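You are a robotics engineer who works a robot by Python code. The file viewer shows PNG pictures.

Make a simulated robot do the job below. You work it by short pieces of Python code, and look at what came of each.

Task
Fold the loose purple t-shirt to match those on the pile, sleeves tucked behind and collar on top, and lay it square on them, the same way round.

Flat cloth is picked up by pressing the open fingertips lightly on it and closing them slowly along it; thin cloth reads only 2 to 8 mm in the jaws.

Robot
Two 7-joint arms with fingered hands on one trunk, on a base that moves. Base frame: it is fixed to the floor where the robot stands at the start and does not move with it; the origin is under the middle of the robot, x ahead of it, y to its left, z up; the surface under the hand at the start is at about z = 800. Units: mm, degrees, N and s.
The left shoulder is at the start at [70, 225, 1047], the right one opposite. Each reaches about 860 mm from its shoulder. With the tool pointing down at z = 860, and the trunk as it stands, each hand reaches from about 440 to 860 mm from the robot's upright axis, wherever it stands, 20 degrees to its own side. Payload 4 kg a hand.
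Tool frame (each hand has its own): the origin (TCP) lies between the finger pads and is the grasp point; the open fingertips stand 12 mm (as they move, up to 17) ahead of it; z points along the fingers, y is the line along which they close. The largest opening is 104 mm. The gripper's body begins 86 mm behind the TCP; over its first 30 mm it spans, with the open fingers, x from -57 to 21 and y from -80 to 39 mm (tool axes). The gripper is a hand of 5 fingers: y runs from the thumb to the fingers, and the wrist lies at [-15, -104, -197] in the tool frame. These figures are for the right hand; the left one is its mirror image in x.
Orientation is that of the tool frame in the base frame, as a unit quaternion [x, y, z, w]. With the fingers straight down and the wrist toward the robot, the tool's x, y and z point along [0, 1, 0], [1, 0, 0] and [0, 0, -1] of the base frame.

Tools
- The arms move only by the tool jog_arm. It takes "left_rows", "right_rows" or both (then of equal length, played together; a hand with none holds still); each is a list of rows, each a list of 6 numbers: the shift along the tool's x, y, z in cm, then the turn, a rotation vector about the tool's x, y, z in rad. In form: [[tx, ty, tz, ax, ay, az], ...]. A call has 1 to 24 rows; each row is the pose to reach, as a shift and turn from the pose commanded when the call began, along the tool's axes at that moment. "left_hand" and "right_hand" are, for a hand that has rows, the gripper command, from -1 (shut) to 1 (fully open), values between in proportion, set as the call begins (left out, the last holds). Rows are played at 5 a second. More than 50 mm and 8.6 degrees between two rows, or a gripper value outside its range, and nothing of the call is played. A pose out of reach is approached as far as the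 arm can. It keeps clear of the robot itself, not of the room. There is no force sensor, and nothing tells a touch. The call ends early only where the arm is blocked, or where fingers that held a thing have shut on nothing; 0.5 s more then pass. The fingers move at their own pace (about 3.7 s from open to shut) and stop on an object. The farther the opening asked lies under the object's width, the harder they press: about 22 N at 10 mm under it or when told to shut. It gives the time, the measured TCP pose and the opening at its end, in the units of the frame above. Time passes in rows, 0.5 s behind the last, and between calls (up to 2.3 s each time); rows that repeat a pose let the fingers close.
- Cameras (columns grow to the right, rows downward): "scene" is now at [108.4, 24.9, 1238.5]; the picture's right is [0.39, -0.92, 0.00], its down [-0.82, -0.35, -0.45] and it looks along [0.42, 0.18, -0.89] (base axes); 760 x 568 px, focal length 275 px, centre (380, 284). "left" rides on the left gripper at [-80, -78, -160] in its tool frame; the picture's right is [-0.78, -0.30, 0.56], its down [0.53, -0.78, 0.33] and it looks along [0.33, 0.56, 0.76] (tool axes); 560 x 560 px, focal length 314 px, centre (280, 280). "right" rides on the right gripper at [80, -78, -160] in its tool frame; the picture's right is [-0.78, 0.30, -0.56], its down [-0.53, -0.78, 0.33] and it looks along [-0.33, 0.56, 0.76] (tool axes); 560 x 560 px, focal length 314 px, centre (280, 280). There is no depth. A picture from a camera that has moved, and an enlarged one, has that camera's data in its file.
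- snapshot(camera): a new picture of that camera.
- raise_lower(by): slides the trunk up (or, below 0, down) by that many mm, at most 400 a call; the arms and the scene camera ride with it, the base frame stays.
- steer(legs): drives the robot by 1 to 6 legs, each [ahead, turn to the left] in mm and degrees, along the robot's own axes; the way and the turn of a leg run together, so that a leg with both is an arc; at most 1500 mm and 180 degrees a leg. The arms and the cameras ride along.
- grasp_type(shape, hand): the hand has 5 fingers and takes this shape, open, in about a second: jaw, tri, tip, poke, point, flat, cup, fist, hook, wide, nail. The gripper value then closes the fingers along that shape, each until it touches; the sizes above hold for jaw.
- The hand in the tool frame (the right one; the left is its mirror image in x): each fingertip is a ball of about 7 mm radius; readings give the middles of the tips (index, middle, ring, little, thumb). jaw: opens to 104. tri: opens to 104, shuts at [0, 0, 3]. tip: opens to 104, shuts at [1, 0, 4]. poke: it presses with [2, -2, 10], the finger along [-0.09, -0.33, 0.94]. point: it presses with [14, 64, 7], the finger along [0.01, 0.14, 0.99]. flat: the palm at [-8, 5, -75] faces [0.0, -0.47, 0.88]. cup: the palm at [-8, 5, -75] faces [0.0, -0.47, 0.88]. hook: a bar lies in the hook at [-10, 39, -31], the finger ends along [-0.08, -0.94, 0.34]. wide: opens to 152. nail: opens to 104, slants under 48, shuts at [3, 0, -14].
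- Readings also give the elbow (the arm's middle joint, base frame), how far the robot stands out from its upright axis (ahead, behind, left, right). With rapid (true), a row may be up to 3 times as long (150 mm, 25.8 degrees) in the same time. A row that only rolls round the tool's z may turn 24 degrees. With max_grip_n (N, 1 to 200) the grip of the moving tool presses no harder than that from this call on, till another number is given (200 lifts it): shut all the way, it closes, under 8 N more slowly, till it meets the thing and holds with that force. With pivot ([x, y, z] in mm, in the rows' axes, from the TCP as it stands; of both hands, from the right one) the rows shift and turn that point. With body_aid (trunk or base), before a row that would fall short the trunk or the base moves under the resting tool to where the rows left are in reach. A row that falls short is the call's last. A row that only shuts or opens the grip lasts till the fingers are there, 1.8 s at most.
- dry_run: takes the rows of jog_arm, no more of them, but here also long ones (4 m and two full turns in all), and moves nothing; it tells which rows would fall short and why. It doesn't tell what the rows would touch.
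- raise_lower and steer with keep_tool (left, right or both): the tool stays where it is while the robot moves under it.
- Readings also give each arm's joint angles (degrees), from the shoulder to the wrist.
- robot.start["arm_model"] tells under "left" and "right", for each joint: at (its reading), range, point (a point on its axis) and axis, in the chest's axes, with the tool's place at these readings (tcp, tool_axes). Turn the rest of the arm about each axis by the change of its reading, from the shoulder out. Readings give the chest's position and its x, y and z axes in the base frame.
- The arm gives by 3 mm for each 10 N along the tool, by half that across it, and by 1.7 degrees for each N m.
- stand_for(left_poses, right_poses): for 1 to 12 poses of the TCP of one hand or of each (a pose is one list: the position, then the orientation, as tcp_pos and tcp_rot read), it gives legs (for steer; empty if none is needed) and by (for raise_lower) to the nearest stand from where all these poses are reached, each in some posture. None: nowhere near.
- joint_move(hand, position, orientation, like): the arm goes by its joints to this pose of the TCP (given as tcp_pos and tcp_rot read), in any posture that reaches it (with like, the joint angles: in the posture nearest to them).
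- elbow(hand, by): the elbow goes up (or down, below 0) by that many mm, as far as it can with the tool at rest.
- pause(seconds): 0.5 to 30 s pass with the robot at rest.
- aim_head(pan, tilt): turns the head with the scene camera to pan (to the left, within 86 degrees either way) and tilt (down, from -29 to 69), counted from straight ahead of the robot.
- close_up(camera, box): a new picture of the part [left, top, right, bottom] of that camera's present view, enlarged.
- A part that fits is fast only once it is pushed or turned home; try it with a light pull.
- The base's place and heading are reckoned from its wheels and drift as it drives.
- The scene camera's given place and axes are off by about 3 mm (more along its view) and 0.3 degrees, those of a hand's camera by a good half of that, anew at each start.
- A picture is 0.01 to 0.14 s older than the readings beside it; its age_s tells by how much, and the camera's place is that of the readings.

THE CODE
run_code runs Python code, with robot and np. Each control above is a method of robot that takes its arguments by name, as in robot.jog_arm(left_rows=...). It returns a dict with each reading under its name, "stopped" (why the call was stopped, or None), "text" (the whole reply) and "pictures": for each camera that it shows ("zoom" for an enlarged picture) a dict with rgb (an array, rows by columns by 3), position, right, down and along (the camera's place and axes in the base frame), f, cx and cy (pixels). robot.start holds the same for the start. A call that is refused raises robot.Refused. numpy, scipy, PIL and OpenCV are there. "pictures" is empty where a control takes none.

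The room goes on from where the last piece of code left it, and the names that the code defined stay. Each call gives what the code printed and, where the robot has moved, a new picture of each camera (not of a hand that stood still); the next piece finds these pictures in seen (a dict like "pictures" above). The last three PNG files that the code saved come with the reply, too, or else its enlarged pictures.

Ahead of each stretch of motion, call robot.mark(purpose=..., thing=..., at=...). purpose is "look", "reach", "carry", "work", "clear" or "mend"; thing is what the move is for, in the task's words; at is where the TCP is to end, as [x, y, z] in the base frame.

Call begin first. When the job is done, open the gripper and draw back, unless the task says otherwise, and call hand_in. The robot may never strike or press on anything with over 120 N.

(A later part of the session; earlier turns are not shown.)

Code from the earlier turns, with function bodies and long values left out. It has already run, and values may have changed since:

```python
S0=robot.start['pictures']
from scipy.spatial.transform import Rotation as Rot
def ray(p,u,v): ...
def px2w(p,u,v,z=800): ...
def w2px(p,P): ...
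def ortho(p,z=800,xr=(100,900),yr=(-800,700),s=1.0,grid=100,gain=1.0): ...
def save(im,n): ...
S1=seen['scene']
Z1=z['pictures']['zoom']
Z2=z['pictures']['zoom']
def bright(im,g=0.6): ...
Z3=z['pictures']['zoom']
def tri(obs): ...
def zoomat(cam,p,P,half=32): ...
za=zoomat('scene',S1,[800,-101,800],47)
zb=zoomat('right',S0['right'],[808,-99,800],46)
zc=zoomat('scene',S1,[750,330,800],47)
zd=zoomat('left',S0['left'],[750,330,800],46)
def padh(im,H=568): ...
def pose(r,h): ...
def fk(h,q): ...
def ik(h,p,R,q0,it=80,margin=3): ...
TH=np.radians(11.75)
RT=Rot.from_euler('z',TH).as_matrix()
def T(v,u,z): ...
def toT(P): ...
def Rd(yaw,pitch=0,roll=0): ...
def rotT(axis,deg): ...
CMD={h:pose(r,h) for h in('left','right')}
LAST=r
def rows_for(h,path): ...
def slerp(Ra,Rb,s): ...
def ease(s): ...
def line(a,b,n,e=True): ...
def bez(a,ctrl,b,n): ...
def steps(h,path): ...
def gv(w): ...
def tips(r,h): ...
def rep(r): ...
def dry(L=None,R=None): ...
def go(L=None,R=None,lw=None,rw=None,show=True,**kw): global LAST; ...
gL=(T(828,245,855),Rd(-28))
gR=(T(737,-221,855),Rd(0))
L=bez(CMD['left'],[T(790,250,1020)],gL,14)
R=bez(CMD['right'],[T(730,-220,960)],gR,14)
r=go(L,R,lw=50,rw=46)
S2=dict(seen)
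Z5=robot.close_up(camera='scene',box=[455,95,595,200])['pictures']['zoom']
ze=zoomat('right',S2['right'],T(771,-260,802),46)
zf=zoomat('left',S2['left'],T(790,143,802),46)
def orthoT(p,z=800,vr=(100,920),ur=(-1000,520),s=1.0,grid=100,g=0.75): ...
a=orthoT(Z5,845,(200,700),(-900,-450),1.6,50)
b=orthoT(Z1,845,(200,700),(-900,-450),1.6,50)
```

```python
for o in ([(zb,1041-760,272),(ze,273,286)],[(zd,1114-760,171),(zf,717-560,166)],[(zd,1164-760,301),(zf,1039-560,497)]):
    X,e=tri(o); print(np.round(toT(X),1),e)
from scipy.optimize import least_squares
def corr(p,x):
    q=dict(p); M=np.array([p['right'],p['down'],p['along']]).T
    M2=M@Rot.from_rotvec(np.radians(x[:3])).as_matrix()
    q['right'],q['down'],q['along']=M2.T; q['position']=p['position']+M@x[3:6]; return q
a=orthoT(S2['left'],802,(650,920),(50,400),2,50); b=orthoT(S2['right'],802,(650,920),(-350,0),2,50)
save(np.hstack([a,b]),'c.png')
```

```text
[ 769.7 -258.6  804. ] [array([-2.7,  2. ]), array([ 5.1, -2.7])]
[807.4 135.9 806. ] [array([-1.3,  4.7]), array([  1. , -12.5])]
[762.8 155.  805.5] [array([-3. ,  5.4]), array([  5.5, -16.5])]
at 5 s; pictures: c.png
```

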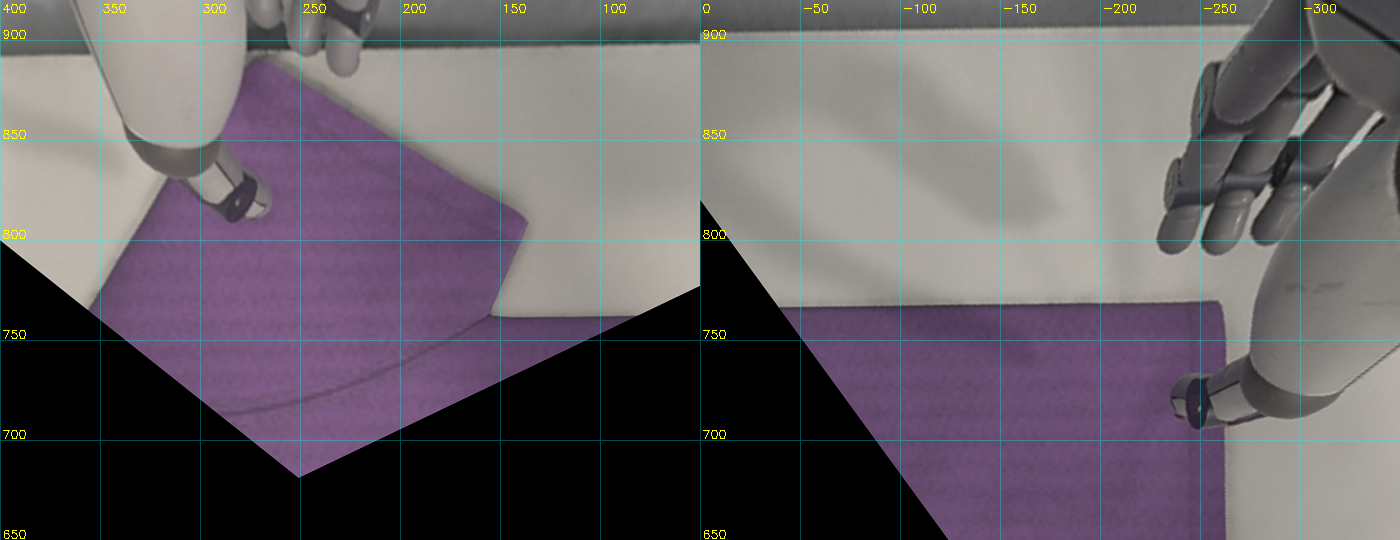

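```python
obs=[(za,379,290,T(769.7,-258.6,804),1),(zc,494,231,T(807.4,135.9,806),1),(zc,468,328,T(762.8,155,805.5),1),(za,279,98,np.array([572,-63.7,1010.7]),0.4),
     (S0['scene'],206.5,209,px2w(S0['left'],373.5,528,805),0.6),(S0['scene'],541.7,149.5,T(769.7,-258.6,804),0.6),(S0['scene'],382,116.5,T(807.4,135.9,806),0.6),(S0['scene'],342,94.3,T(891,268,805),0.5)]
def res(x):
    e=[]
    for p,u,v,P,w in obs:
        e+=list((w2px(corr(p,x),P)-[u,v])/p['f']/np.radians(0.1)*w)
    return np.r_[e,x[:3]/0.3,x[3:5]/3,x[5]/5]
sol=least_squares(res,np.zeros(6)); XS=sol.x; print(np.round(XS,2),np.round(sol.fun,1))
def sc(p): return corr(p,XS)
for n,p,u,v in[('hem far',S0['scene'],541.7,149.5),('hem near',S0['scene'],562,351.5),('hem near',S1,417,292.5),('pit near',S0['scene'],313,307.5),('pit near',S1,196,447),('sl near in',S0['scene'],315,334),('sl near in',S1,218,467),('col far',S0['scene'],237.5,159.5),('col near',S0['scene'],206.5,209),('sh near',S0['scene'],202,266)]:
    print(n,np.round(toT(px2w(sc(p),u,v,805)),1))
for n,p,u,v in[('far L',Z2,62,88),('near L',Z2,575,432),('far R',Z5,128,68),('near R',Z5,642,344),('collar R',Z5,616,465)]:
    print(n,[np.round(toT(px2w(sc(p),u,v,z)),0) for z in(840,850)])
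print(toT(tri([(sc(Z2),57,94),(Z3,140,68)])[0]),toT(tri([(sc(Z2),61,143),(Z3,103,88)])[0]))
save(orthoT(sc(S0['scene']),805,(50,920),(-600,520),1.2,50),'c.png')
```

```text
[ 0.13 -0.25 -0.27  1.27 -1.94 -5.08] [-0.6 -0.7  0.6  0.5 -1.6  0.1  0.2  0.5  1.4 -0.7 -0.9 -1.8  1.7  1.7
  0.7  0.   0.4 -0.8 -0.9  0.4 -0.6 -1. ]
hem far [ 763.3 -259.5  805. ]
hem near [ 271.  -261.4  805. ]
hem near [ 271.1 -261.6  805. ]
pit near [263.6 150.8 805. ]
pit near [264.1 148.3 805. ]
sl near in [219.3 133.  805. ]
sl near in [222.9 131.5 805. ]
col far [585.2 439.9 805. ]
col near [431.1 437.9 805. ]
sh near [301.6 379.  805. ]
far L [array([ 629., -518.,  840.]), array([ 616., -507.,  850.])]
near L [array([ 333., -530.,  840.]), array([ 328., -518.,  850.])]
far R [array([ 631., -801.,  840.]), array([ 618., -783.,  850.])]
near R [array([ 320., -804.,  840.]), array([ 314., -785.,  850.])]
collar R [array([ 277., -719.,  840.]), array([ 272., -702.,  850.])]
[ 620.10901216 -508.19610994  846.95318419] [ 611.2919411  -505.02749442  828.84415162]
at 5 s; pictures: c.png
```

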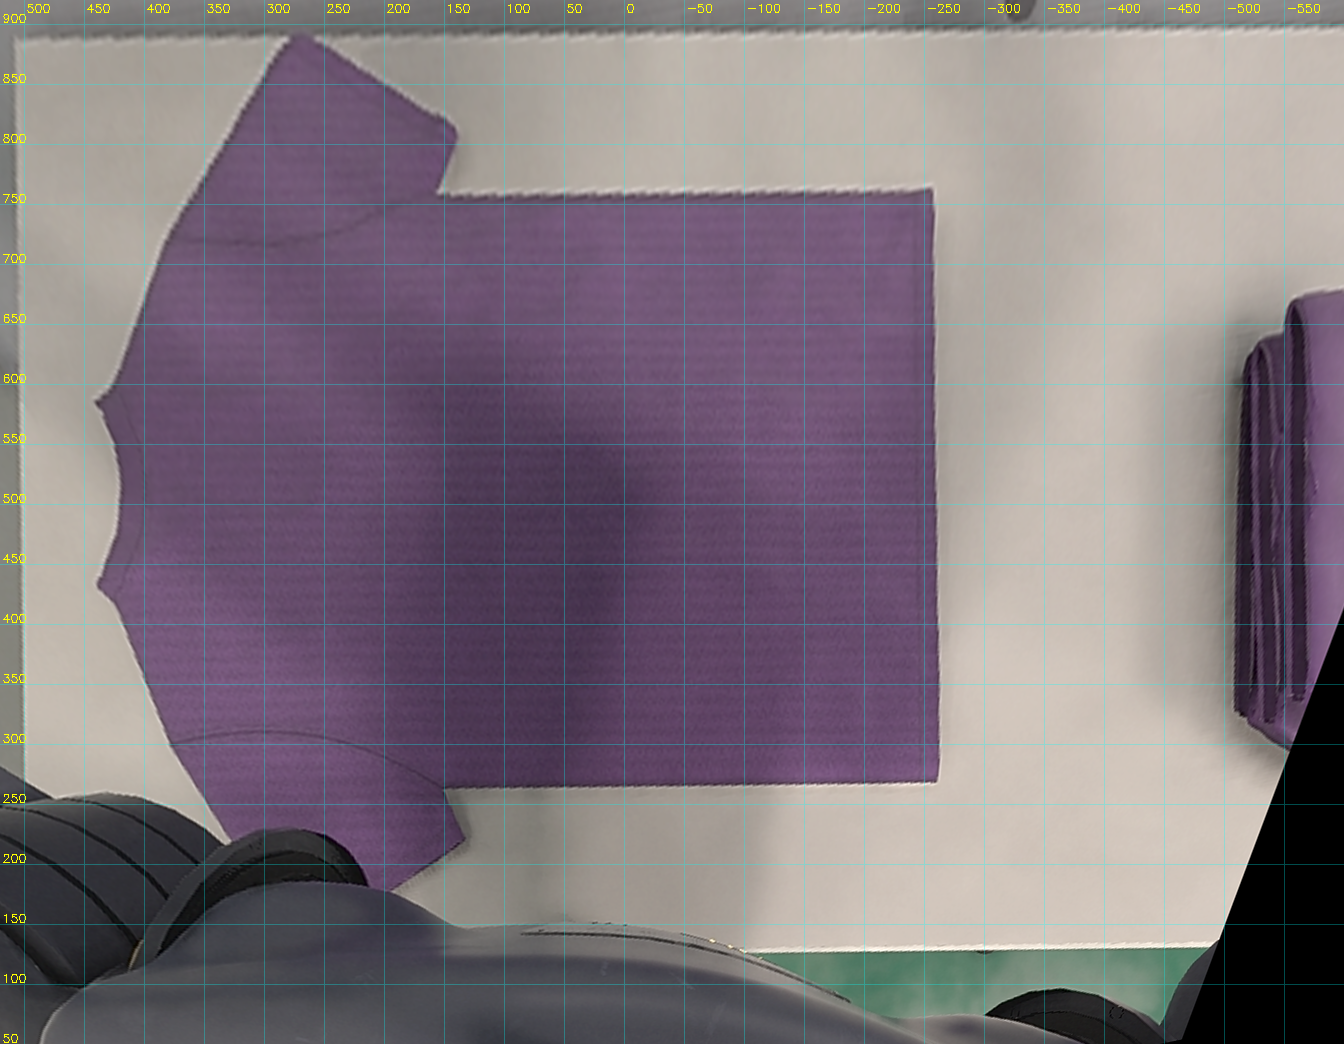

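```python
gL=(T(828,244.5,812),Rd(-28)); gR=(T(733,-221,812),Rd(0))
r=go(line(CMD['left'],gL,5),line(CMD['right'],gR,5))
```

```text
t 6.1 stopped None base [1.9, -1.3, 0.0] chest z 1047.0
left T [828.4 244.9 812.7] err [0.4 0.4 0.7] ang [-0.1  0.1  0. ] w 49.8 q [82.8, 29.6, -69.0, 19.4, 90.7, -57.5, -33.3] elbow [ 433.  290. 1017.]
   tips tool [[-6.1, 32.3, 4.3], [11.1, 32.7, 4.6], [27.3, 33.3, 0.5], [43.6, 35.6, -12.3], [0.5, -32.7, 2.8]]
   tips T [[854.1, 224.4, 808.4], [862.5, 239.4, 808.2], [870.7, 253.4, 812.3], [880.3, 266.7, 825.1], [799.8, 260.7, 809.9]]
right T [ 733.3 -221.5  813.5] err [ 0.3 -0.5  1.5] ang [-0.1 -0.2  0.3] w 45.5 q [81.3, 9.5, -76.2, 44.9, -120.7, 58.7, -153.3] elbow [ 335. -335. 1002.]
   tips tool [[6.0, 29.6, 4.1], [-10.9, 30.9, 4.1], [-27.5, 30.9, 0.9], [-41.5, 33.0, -11.9], [0.2, -31.0, 3.6]]
   tips T [[762.9, -215.6, 809.5], [764.1, -232.5, 809.5], [764.0, -249.1, 812.8], [766.0, -263.1, 825.6], [702.3, -221.1, 809.8]]
at 6 s; pictures: scene, right, left
```

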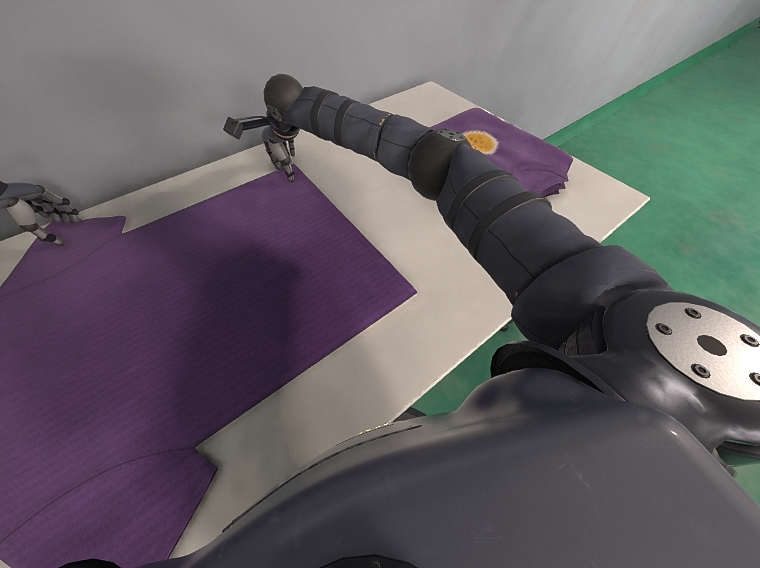

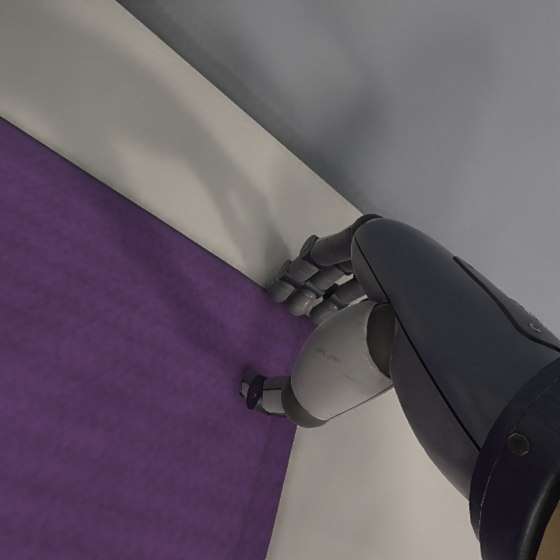

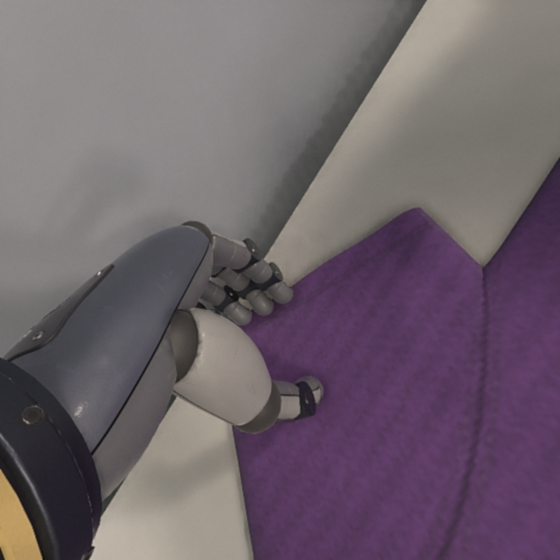

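```python
def handzoom(name='a.png',half=80,g=0.65,hs=('left','right')):
    out={}
    for h in hs:
        c=(285,340) if h=='left' else (275,340)
        out[h]=robot.close_up(camera=h,box=[c[0]-half,c[1]-half,c[0]+half,c[1]+half])['pictures']['zoom']
    save(np.hstack([bright(out[h]['rgb'],g) for h in hs]),name); return out
hz=handzoom()
print(robot.snapshot(camera='scene')['text'])
```

```text
taken
at 6 s; pictures: a.png
```

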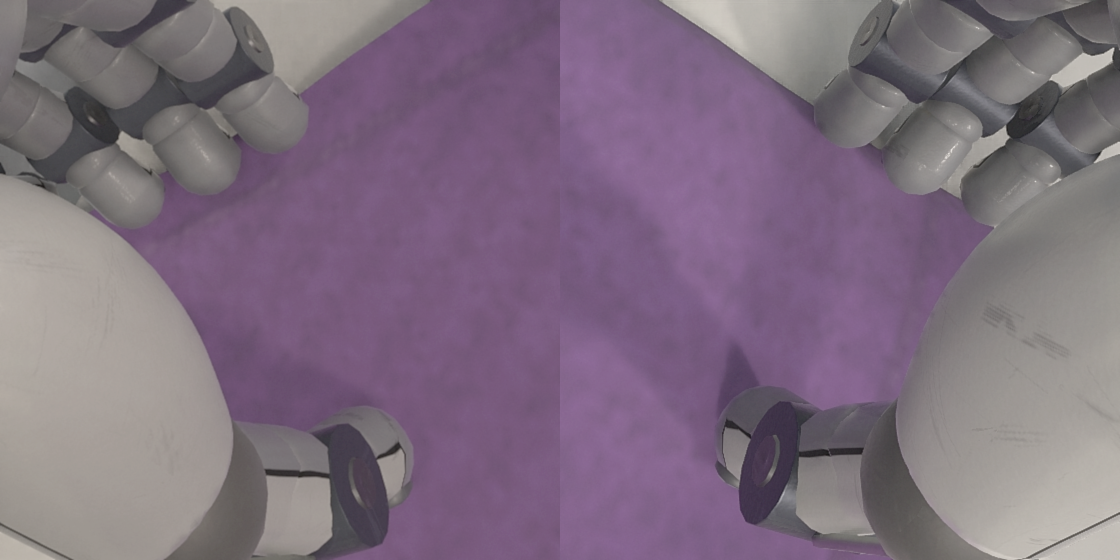

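```python
def pinch_path(h,shift,dz,n=9,hold=3):
    p,R=CMD[h]; out=[]
    for i in range(n+hold):
        s=min(1,(i+1)/n); out.append((p+R[:,1]*shift*s+np.array([0,0,dz*min(1,(i+1)/2)]),R))
    return out
robot.mark(purpose="work",thing="pinch the far side of the loose t-shirt",at=list(T(808,255,811)))
r=go(pinch_path('left',-22,-1.5),pinch_path('right',-20,-1.0),lw=0,rw=0)
hz=handzoom()
```

```text
t 9.0 stopped None base [1.9, -1.3, 0.0] chest z 1047.5
left T [807.5 255.1 813.3] err [-1.1  0.3  2.8] ang [-0.2  0.1  0. ] w 0.0 q [80.8, 39.5, -73.5, 37.2, 91.4, -55.9, -23.9] elbow [ 413.  343. 1010.]
   tips tool [[-5.2, 4.9, 5.3], [11.2, 1.9, 4.1], [26.5, 0.5, 1.3], [42.7, 0.9, -11.6], [-0.7, -8.2, 4.5]]
   tips T [[809.4, 248.2, 808.0], [814.4, 264.1, 809.2], [820.4, 278.3, 812.1], [828.3, 292.4, 825.0], [799.9, 258.3, 808.8]]
right T [ 712.5 -220.4  813.8] err [-0.5  0.6  2.8] ang [-0.1 -0.1  0.3] w 0.0 q [79.7, 13.8, -75.4, 54.5, -123.7, 61.4, -148.5] elbow [ 325. -359.  994.]
   tips tool [[7.8, 3.2, 4.3], [-10.9, 3.8, 4.3], [-27.9, -0.2, 0.1], [-41.8, 2.5, -12.8], [0.2, -10.9, 5.0]]
   tips T [[715.8, -212.6, 809.5], [716.3, -231.3, 809.5], [712.2, -248.3, 813.7], [714.8, -262.2, 826.7], [701.7, -220.2, 808.8]]
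at 9 s; pictures: scene, right, left, a.png
```

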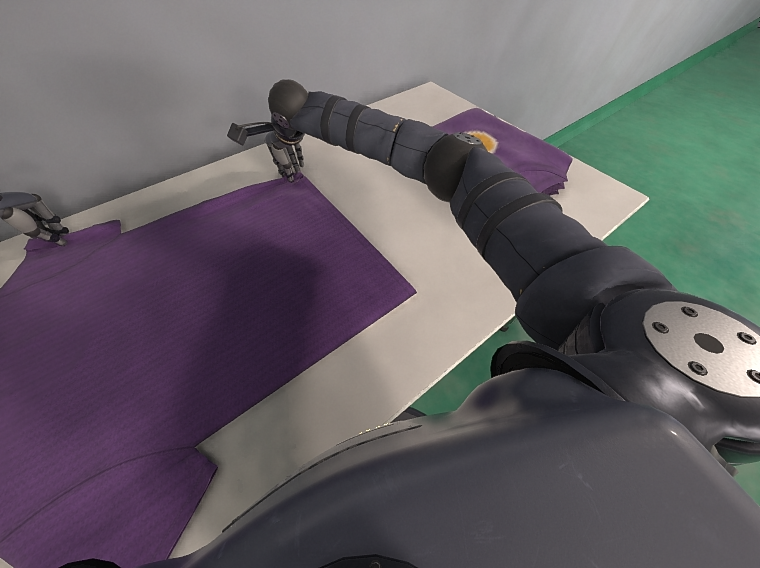

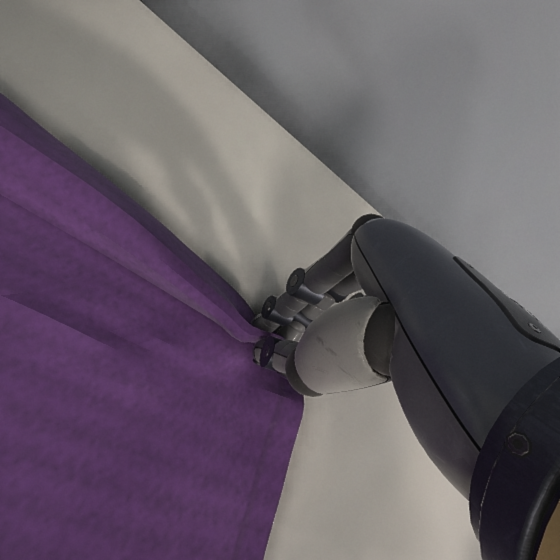

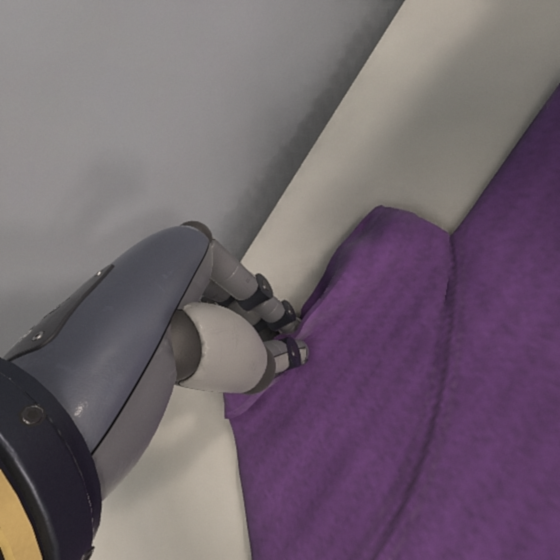

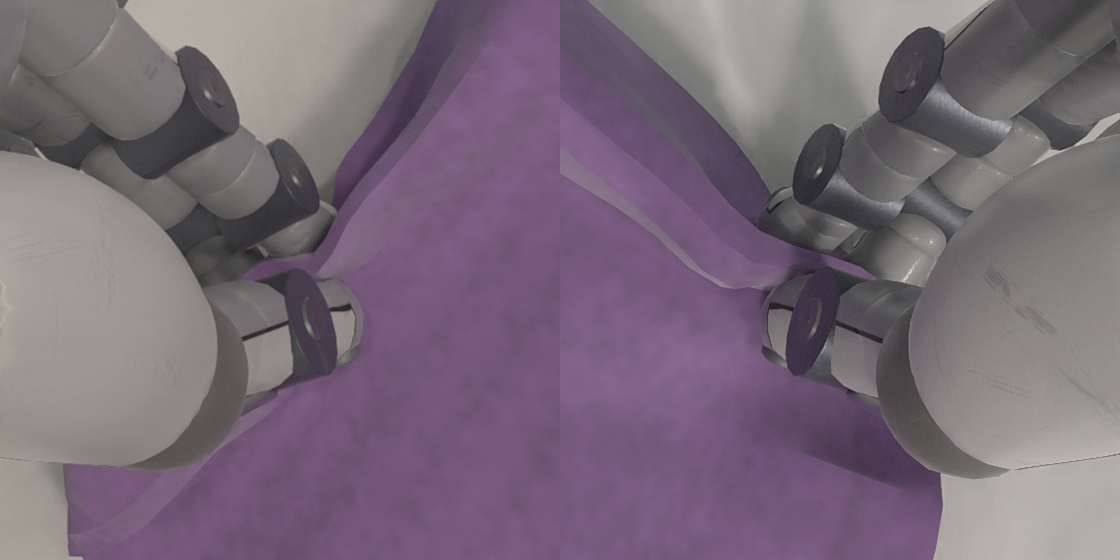

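```python
def arc(v0,u0,vf,vend,uend,H,z0,zend,R0,R1,phis):
    out=[]
    for ph in phis:
        a=np.radians(ph); s=ph/180
        v=(v0+vend)/2+(v0-vend)/2*np.cos(a); c=(1-np.cos(a))/2
        out.append((T(v,u0+(uend-u0)*c,z0+(zend-z0)*s+H*np.sin(a)),slerp(R0,R1,s)))
    return out
RL0=CMD['left'][1]; RR0=CMD['right'][1]
RL1=rotT([0,1,0],-33)@Rd(-5); RR1=rotT([0,1,0],-33)@Rd(0)
aL=lambda ph: arc(808,255,650,502,255,125,813,822,RL0,RL1,ph)
aR=lambda ph: arc(712.5,-221,658,608,-221,42,813,822,RR0,RR1,ph)
ph=np.linspace(0,90,11)[1:]
dry(aL(np.linspace(0,180,21)[1:]),aR(np.linspace(0,180,21)[1:]))
robot.mark(purpose="work",thing="fold the far side and sleeve onto the back of the t-shirt",at=list(T(502,255,822)))
r=go(aL(ph),aR(ph))
hz=handzoom()
```

```text
L steps [24.  2.]
R steps [9.1 1.7]
left hand would fall short: row 18, 19 (row 18: joint 4 at its end (1 is at the shoulder); short by 9.0 mm and 1.0 degrees; another posture of the arm reaches the last pose; with body_aid the robot looks for a place from which the rows are in reach)
right hand would fall short: row 18, 19, 20 (row 18: joint 5 at its end (1 is at the shoulder); short by 6.0 mm and 2.0 degrees; another posture of the arm reaches the last pose; with body_aid the robot looks for a place from which the rows are in reach)
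t 11.5 stopped None base [1.9, -1.3, 0.0] chest z 1047.7
left T [654.3 255.5 943.6] err [-0.7  0.5  1.1] ang [-0.   0.   0.1] w 0.0 q [85.0, 77.0, -74.1, 108.0, 64.2, -54.5, 31.4] elbow [ 270.  497. 1045.]
   tips tool [[-5.2, 4.9, 5.3], [9.6, 1.8, 5.2], [26.5, 0.5, 1.3], [42.7, 0.9, -11.6], [-1.3, -8.3, 3.5]]
   tips T [[658.9, 249.0, 939.6], [660.2, 264.0, 939.6], [662.6, 280.7, 943.9], [663.9, 296.5, 957.3], [647.4, 256.5, 937.8]]
right T [ 659.5 -221.2  860.2] err [-0.8 -0.2  0.7] ang [0.2 0.  0.2] w 0.0 q [76.8, 30.6, -75.8, 89.8, -142.2, 61.0, -126.0] elbow [ 273. -441.  985.]
   tips tool [[7.8, 3.2, 4.3], [-10.9, 3.8, 4.3], [-27.9, -0.2, 0.1], [-41.8, 2.5, -12.8], [0.4, -10.1, 4.3]]
   tips T [[663.8, -213.4, 857.0], [664.3, -232.1, 857.1], [659.2, -249.1, 860.0], [658.1, -263.0, 873.1], [651.0, -220.8, 853.2]]
at 12 s; pictures: scene, right, left, a.png
```

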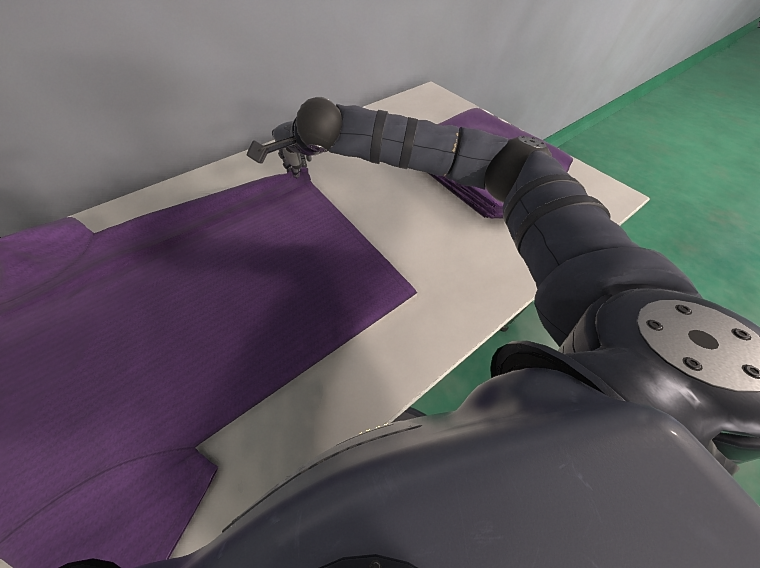

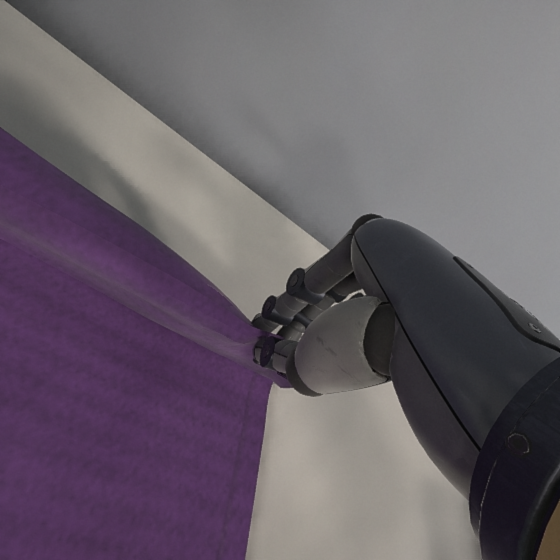

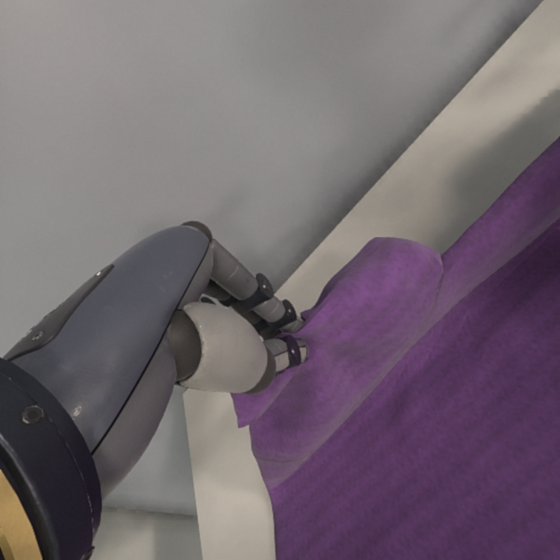

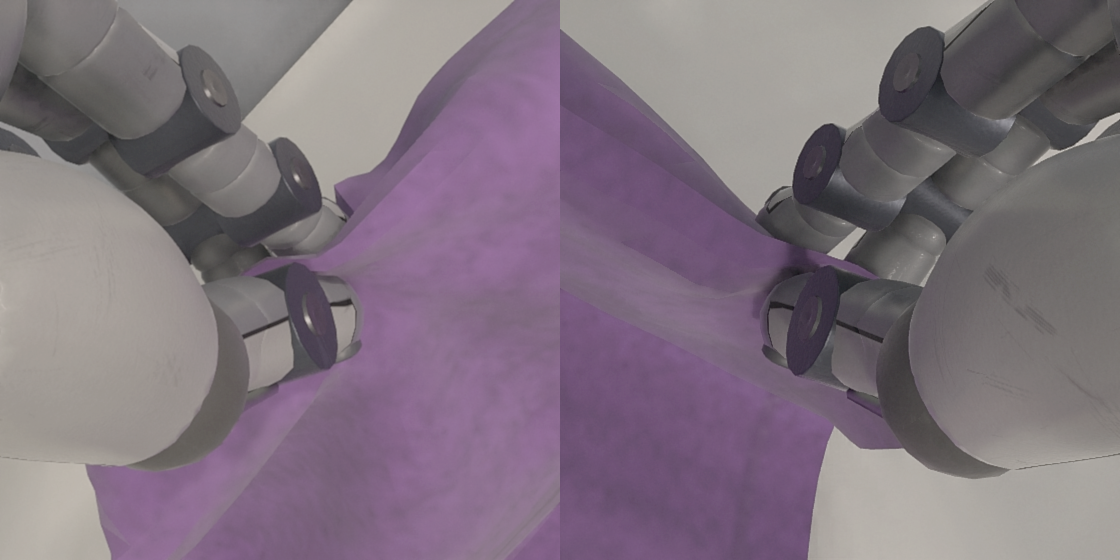

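```python
r=robot.aim_head(pan=14,tilt=58)
def rest(h,af,R1,phs):
    R0=CMD[h][1]; n=len(phs)
    return [(p,slerp(R0,R1,(i+1)/n)) for i,(p,_) in enumerate(af(phs))]
ph2=np.linspace(90,180,11)[1:]
for yl,pl,yr,pr in[(-20,25,10,30),(-25,30,-10,30),(-10,20,0,25)]:
    print(yl,pl,yr,pr); dry(rest('left',aL,rotT([0,1,0],-pl)@Rd(yl),ph2),rest('right',aR,rotT([0,1,0],-pr)@Rd(yr),ph2))
```

```text
-20 25 10 30
L steps [24.   0.9]
R steps [8.2 1.7]
right hand would fall short: row 10 (row 10: joint 5 at its end (1 is at the shoulder); short by 4.0 mm and 1.0 degrees; another posture of the arm reaches the last pose; with body_aid the robot looks for a place from which the rows are in reach)
-25 30 -10 30
L steps [24.   1.6]
R steps [8.2 1.7]
every row is in reach
-10 20 0 25
L steps [24.   0.8]
R steps [8.2 0.9]
every row is in reach
at 14 s; pictures: scene
```

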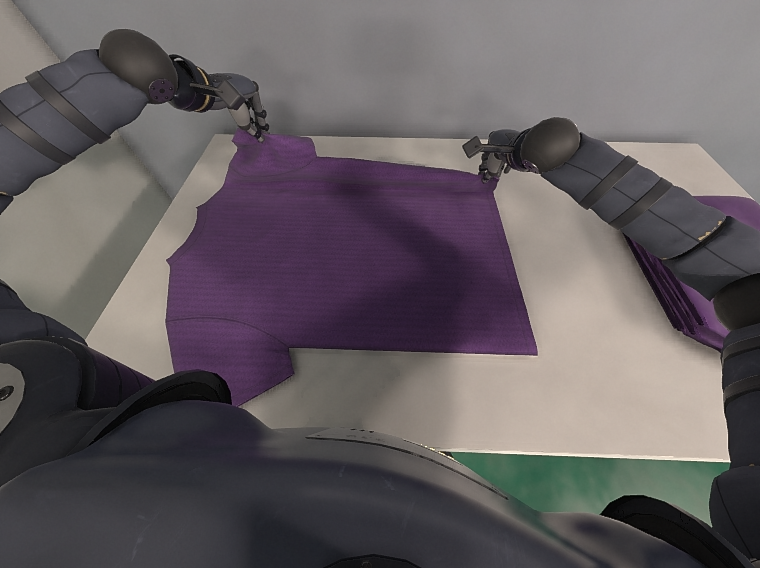

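```python
L=rest('left',aL,rotT([0,1,0],-20)@Rd(-8),ph2); R=rest('right',aR,rotT([0,1,0],-25)@Rd(0),ph2)
r=go(L[:9],R[:9])
def view(z=808,vr=(100,920),ur=(-600,520),s=1.2,name='c.png',grid=50):
    p=robot.snapshot(camera='scene')['pictures']['scene']; save(orthoT(sc(p),z,vr,ur,s,grid),name); return p
p=view()
z=robot.close_up(camera='scene',box=[150,90,560,400]); save(bright(z['pictures']['zoom']['rgb']),'a.png')
```

```text
t 15.8 stopped None base [1.9, -1.3, 0.0] chest z 1046.3
left T [504.  254.7 841. ] err [ 0.1 -0.3 -0.1] ang [ 0.1  0.  -0. ] w 0.0 q [74.0, 96.8, -88.6, 141.8, 24.4, -52.3, 72.7] elbow [ 164.  533. 1052.]
   tips tool [[-5.2, 4.9, 5.3], [9.6, 1.8, 5.2], [26.5, 0.5, 1.3], [42.7, 0.9, -11.6], [-1.3, -8.3, 3.5]]
   tips T [[509.6, 248.8, 837.4], [508.8, 263.9, 837.2], [508.8, 280.8, 841.2], [507.2, 296.8, 854.3], [497.3, 254.7, 834.9]]
right T [ 608.7 -221.1  828.6] err [ 0.1 -0.1  0.5] ang [0.  0.1 0.2] w 0.0 q [68.2, 38.6, -76.8, 106.0, -160.1, 60.4, -113.4] elbow [ 231. -473.  950.]
   tips tool [[7.8, 3.2, 4.3], [-10.9, 3.8, 4.3], [-27.9, -0.2, 0.1], [-41.8, 2.5, -12.8], [0.4, -10.1, 4.3]]
   tips T [[613.4, -213.3, 826.0], [613.9, -232.0, 826.2], [608.5, -249.0, 828.3], [605.7, -262.9, 841.2], [601.3, -220.7, 820.5]]
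at 16 s; pictures: scene, right, left, c.png, a.png
```

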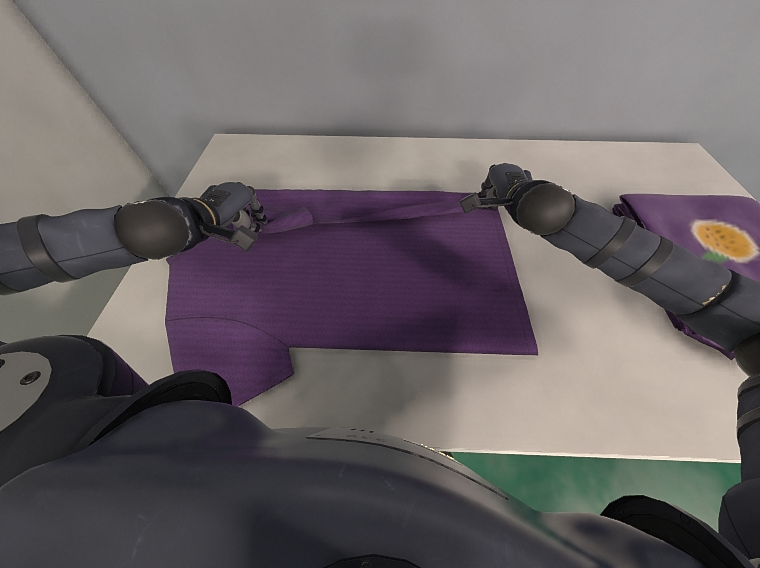

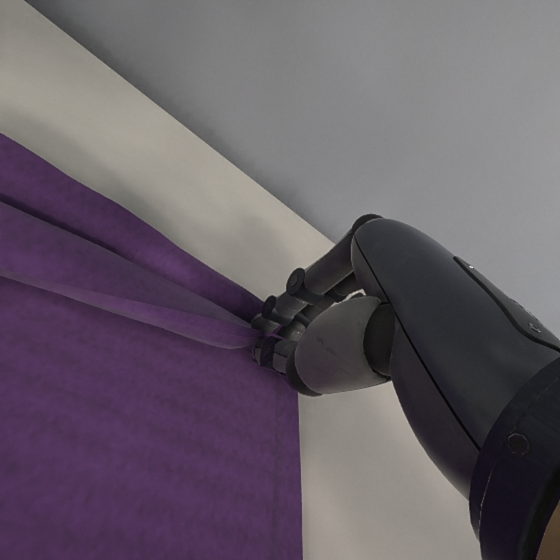

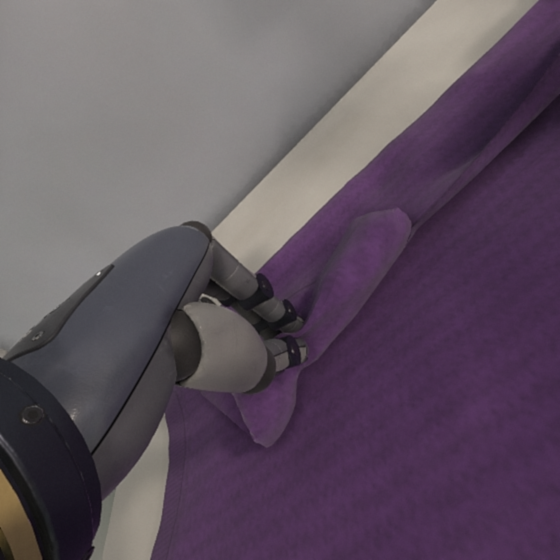

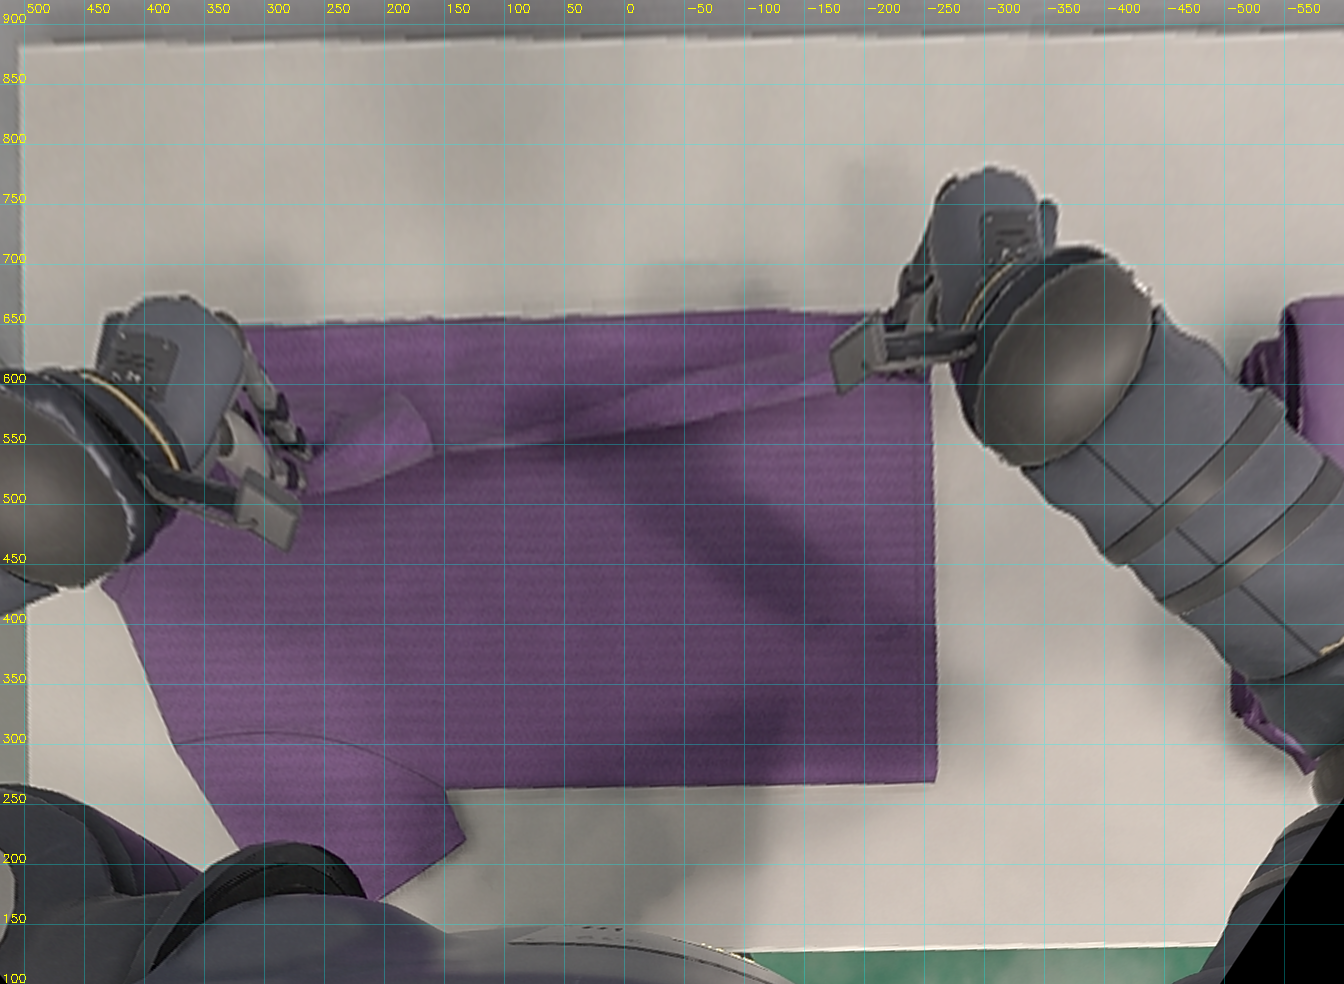

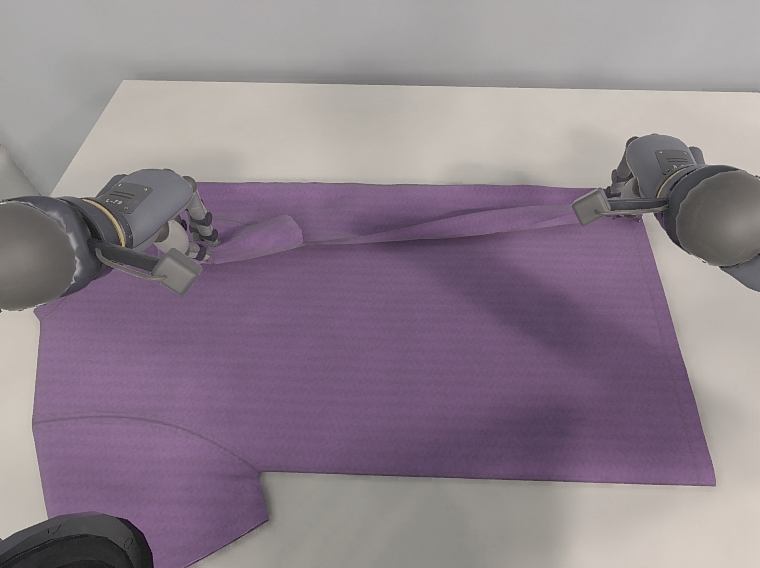

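```python
a=(T(499,255,826),CMD['left'][1]); b=(T(606,-221,824),CMD['right'][1])
r=go(line(CMD['left'],a,2),line(CMD['right'],b,2),show=False)
robot.mark(purpose="clear",thing="far side of the t-shirt",at=list(T(470,255,836)))
a=(T(470,255,836),CMD['left'][1]); b=(T(580,-221,834),CMD['right'][1])
r=go(line(CMD['left'],a,8,False),line(CMD['right'],b,8,False),lw=44,rw=44)
z=robot.close_up(camera='scene',box=[150,90,560,400]); save(bright(z['pictures']['zoom']['rgb']),'a.png')
hz=handzoom('b.png',half=140)
```

```text
t 18.0 stopped None base [1.9, -1.3, 0.0] chest z 1046.2
left T [488.9 255.3 829.4] err [18.9  0.3 -6.6] ang [0.2 0.1 0. ] w 43.6 q [72.1, 98.4, -90.6, 143.9, 19.4, -51.8, 75.9] elbow [ 155.  534. 1055.]
   tips tool [[-6.3, 30.0, 4.5], [11.3, 29.6, 3.6], [27.7, 30.2, -0.1], [42.8, 32.4, -11.6], [0.2, -29.8, 3.3]]
   tips T [[517.5, 244.4, 834.8], [519.3, 261.9, 836.4], [521.1, 278.0, 840.9], [521.5, 292.6, 853.2], [462.3, 260.1, 816.5]]
right T [ 592.7 -221.1  828.8] err [12.7 -0.1 -5.2] ang [-0.1  0.2  0.1] w 43.2 q [67.5, 40.3, -76.7, 109.6, -160.8, 62.0, -112.3] elbow [ 223. -479.  950.]
   tips tool [[6.2, 29.3, 3.0], [-10.6, 29.0, 4.0], [-27.3, 28.7, 0.7], [-43.2, 33.2, -12.0], [-0.2, -30.1, 2.9]]
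   tips T [[620.6, -215.0, 838.1], [620.8, -231.8, 837.0], [619.1, -248.5, 839.8], [618.0, -264.4, 853.2], [566.4, -221.3, 813.8]]
clock: 18.0
left_tcp_pos: [426.7, 349.5, 829.4]
left_tcp_rot: [0.679, 0.714, 0.139, 0.097]
left_width: 43.6
left_shape: jaw
left_fingertips: [[-6.3, 30.0, 4.5], [11.3, 29.6, 3.6], [27.7, 30.2, -0.1], [42.8, 32.4, -11.6], [0.2, -29.8, 3.3]]
left_joint angles: [72.1, 98.4, -90.6, 143.9, 19.4, -51.8, 75.9]
left_elbow: [43.0, 554.0, 1055.0]
left hand out of reach, approached as far as the arm can: row 4 (row 4: joint 4 at its end (1 is at the shoulder); short by 5.0 mm and 0.0 degrees)
right_tcp_pos: [625.3, -95.8, 828.8]
right_tcp_rot: [0.617, 0.758, 0.164, 0.131]
right_width: 43.2
right_shape: jaw
right_fingertips: [[6.2, 29.3, 3.0], [-10.6, 29.0, 4.0], [-27.3, 28.7, 0.7], [-43.2, 33.2, -12.0], [-0.2, -30.1, 2.9]]
right_joint angles: [67.5, 40.3, -76.7, 109.6, -160.8, 62.0, -112.3]
right_elbow: [316.0, -424.0, 950.0]
left joints allow a turn about the tool's z of: [30.0, 0.0]
right joints allow a turn about the tool's z of: [340.0, -40.0]
trunk travel left (down, up): [-542.0, 398.0]
robot x, y, heading: [1.9, -1.3, 0.0]
stands out: [670.0, 270.0, 620.0, 490.0]
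chest position: [0.2, 0.1, 1046.2]
chest axes: [[1.0, 0.0, -0.0002], [0.0, 1.0, -0.0001], [0.0002, 0.0001, 1.0]]
head pan, tilt: [14.0, 58.0]
at 18 s; pictures: scene, right, left, a.png, b.png
```

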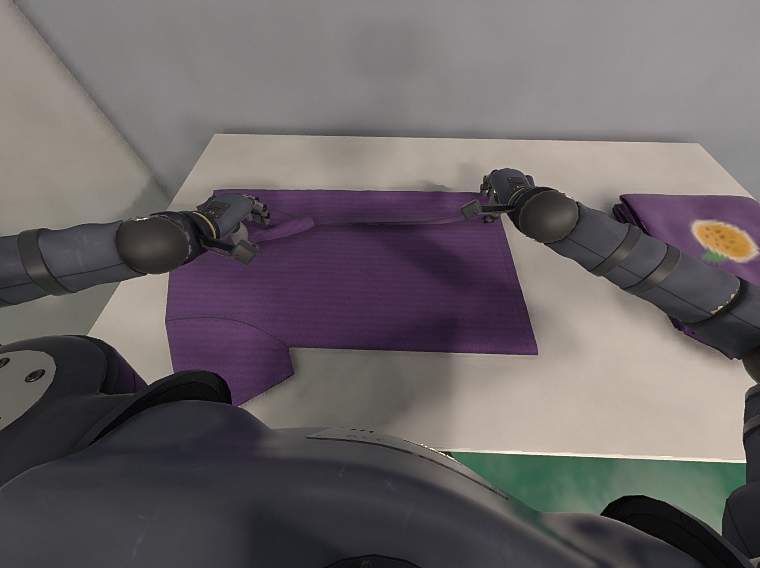

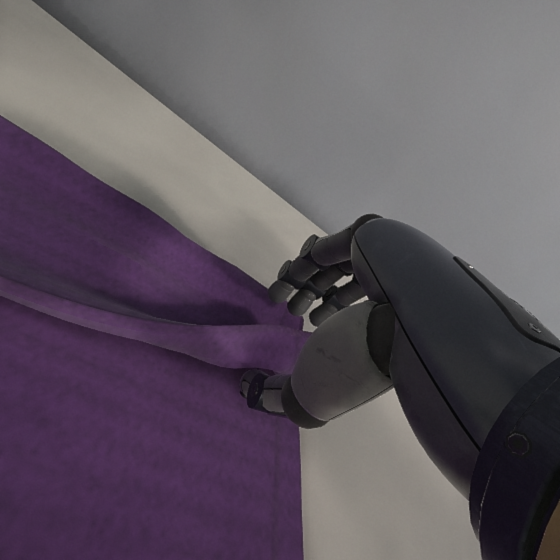

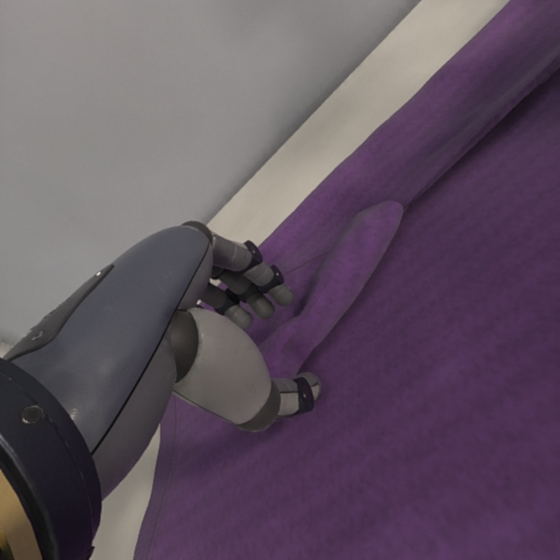

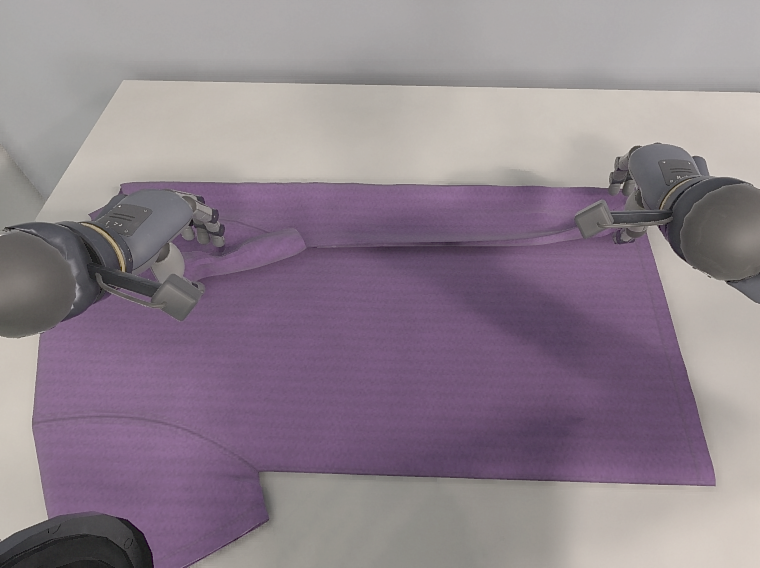

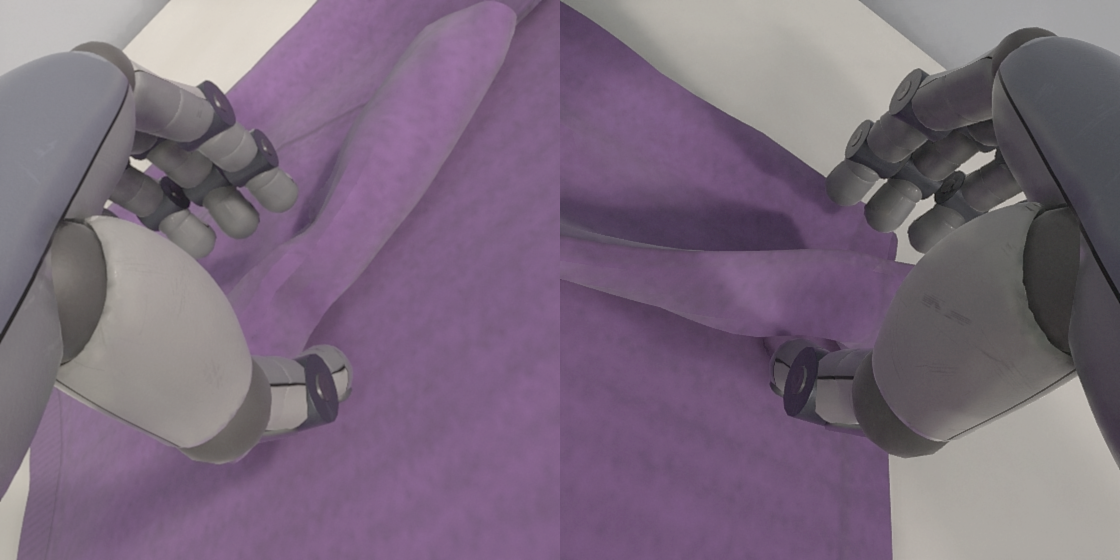

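```python
def sync(r=None):
    r=r or LAST
    for h in('left','right'): CMD[h]=pose(r,h)
sync()
a=(T(474,248,828),Rd(-12,-3)); b=(T(575,-221,829),Rd(0,-3)); b2=(T(528,-221,829),Rd(0,-3)); a2=(T(432,248,828),Rd(-22,-8))
L=line(CMD['left'],a,4,False)+line(a,a2,5,False); R=line(CMD['right'],b,4,False)+line(b,b2,5,False)
dry(L,R)
```

```text
L steps [8.4 5.7]
R steps [9.4 6.8]
every row is in reach
at 18 s; pictures: scene
```

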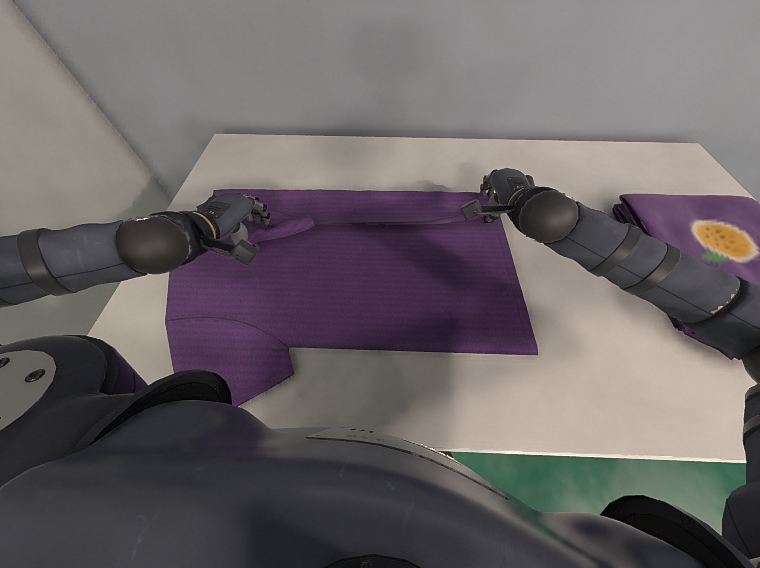

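```python
a=(T(474,248,829),Rd(-12,-3)); a2=(T(425,242,832),Rd(-22,-8))
L=line(CMD['left'],a,4,False)+line(a,a2,5,False)
robot.mark(purpose="work",thing="smooth the folded-in edge of the t-shirt",at=list(a2[0]))
r=go(L,R)
z=robot.close_up(camera='scene',box=[150,90,560,400]); save(bright(z['pictures']['zoom']['rgb']),'a.png')
hz=handzoom('b.png',half=140)
```

```text
t 20.2 stopped None base [1.9, -1.3, 0.0] chest z 1046.2
left T [425.  243.  832.6] err [-0.   1.   0.6] ang [-0.2 -0.   0.1] w 43.6 q [75.5, 95.7, -77.2, 139.9, 72.0, -64.1, 38.5] elbow [ 170.  532. 1054.]
   tips tool [[-6.2, 29.0, 4.6], [11.3, 29.6, 3.6], [27.7, 30.2, -0.1], [42.8, 32.4, -11.6], [0.2, -29.8, 3.3]]
   tips T [[448.7, 226.7, 824.1], [456.0, 242.7, 825.0], [463.1, 257.5, 828.6], [472.3, 270.1, 839.6], [397.3, 254.5, 833.4]]
right T [ 528.2 -220.9  829.5] err [0.2 0.1 0.5] ang [ 0.  -0.3  0.1] w 43.2 q [77.3, 38.7, -76.5, 107.3, -125.9, 78.7, -124.1] elbow [ 242. -475.  991.]
   tips tool [[6.2, 29.3, 3.0], [-10.6, 29.0, 4.0], [-28.0, 29.7, -0.5], [-43.2, 33.2, -12.0], [-0.2, -30.1, 2.9]]
   tips T [[557.3, -214.7, 824.9], [556.9, -231.5, 824.0], [557.8, -248.9, 828.5], [561.9, -264.1, 839.9], [498.0, -221.1, 828.2]]
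at 20 s; pictures: scene, right, left, a.png, b.png
```

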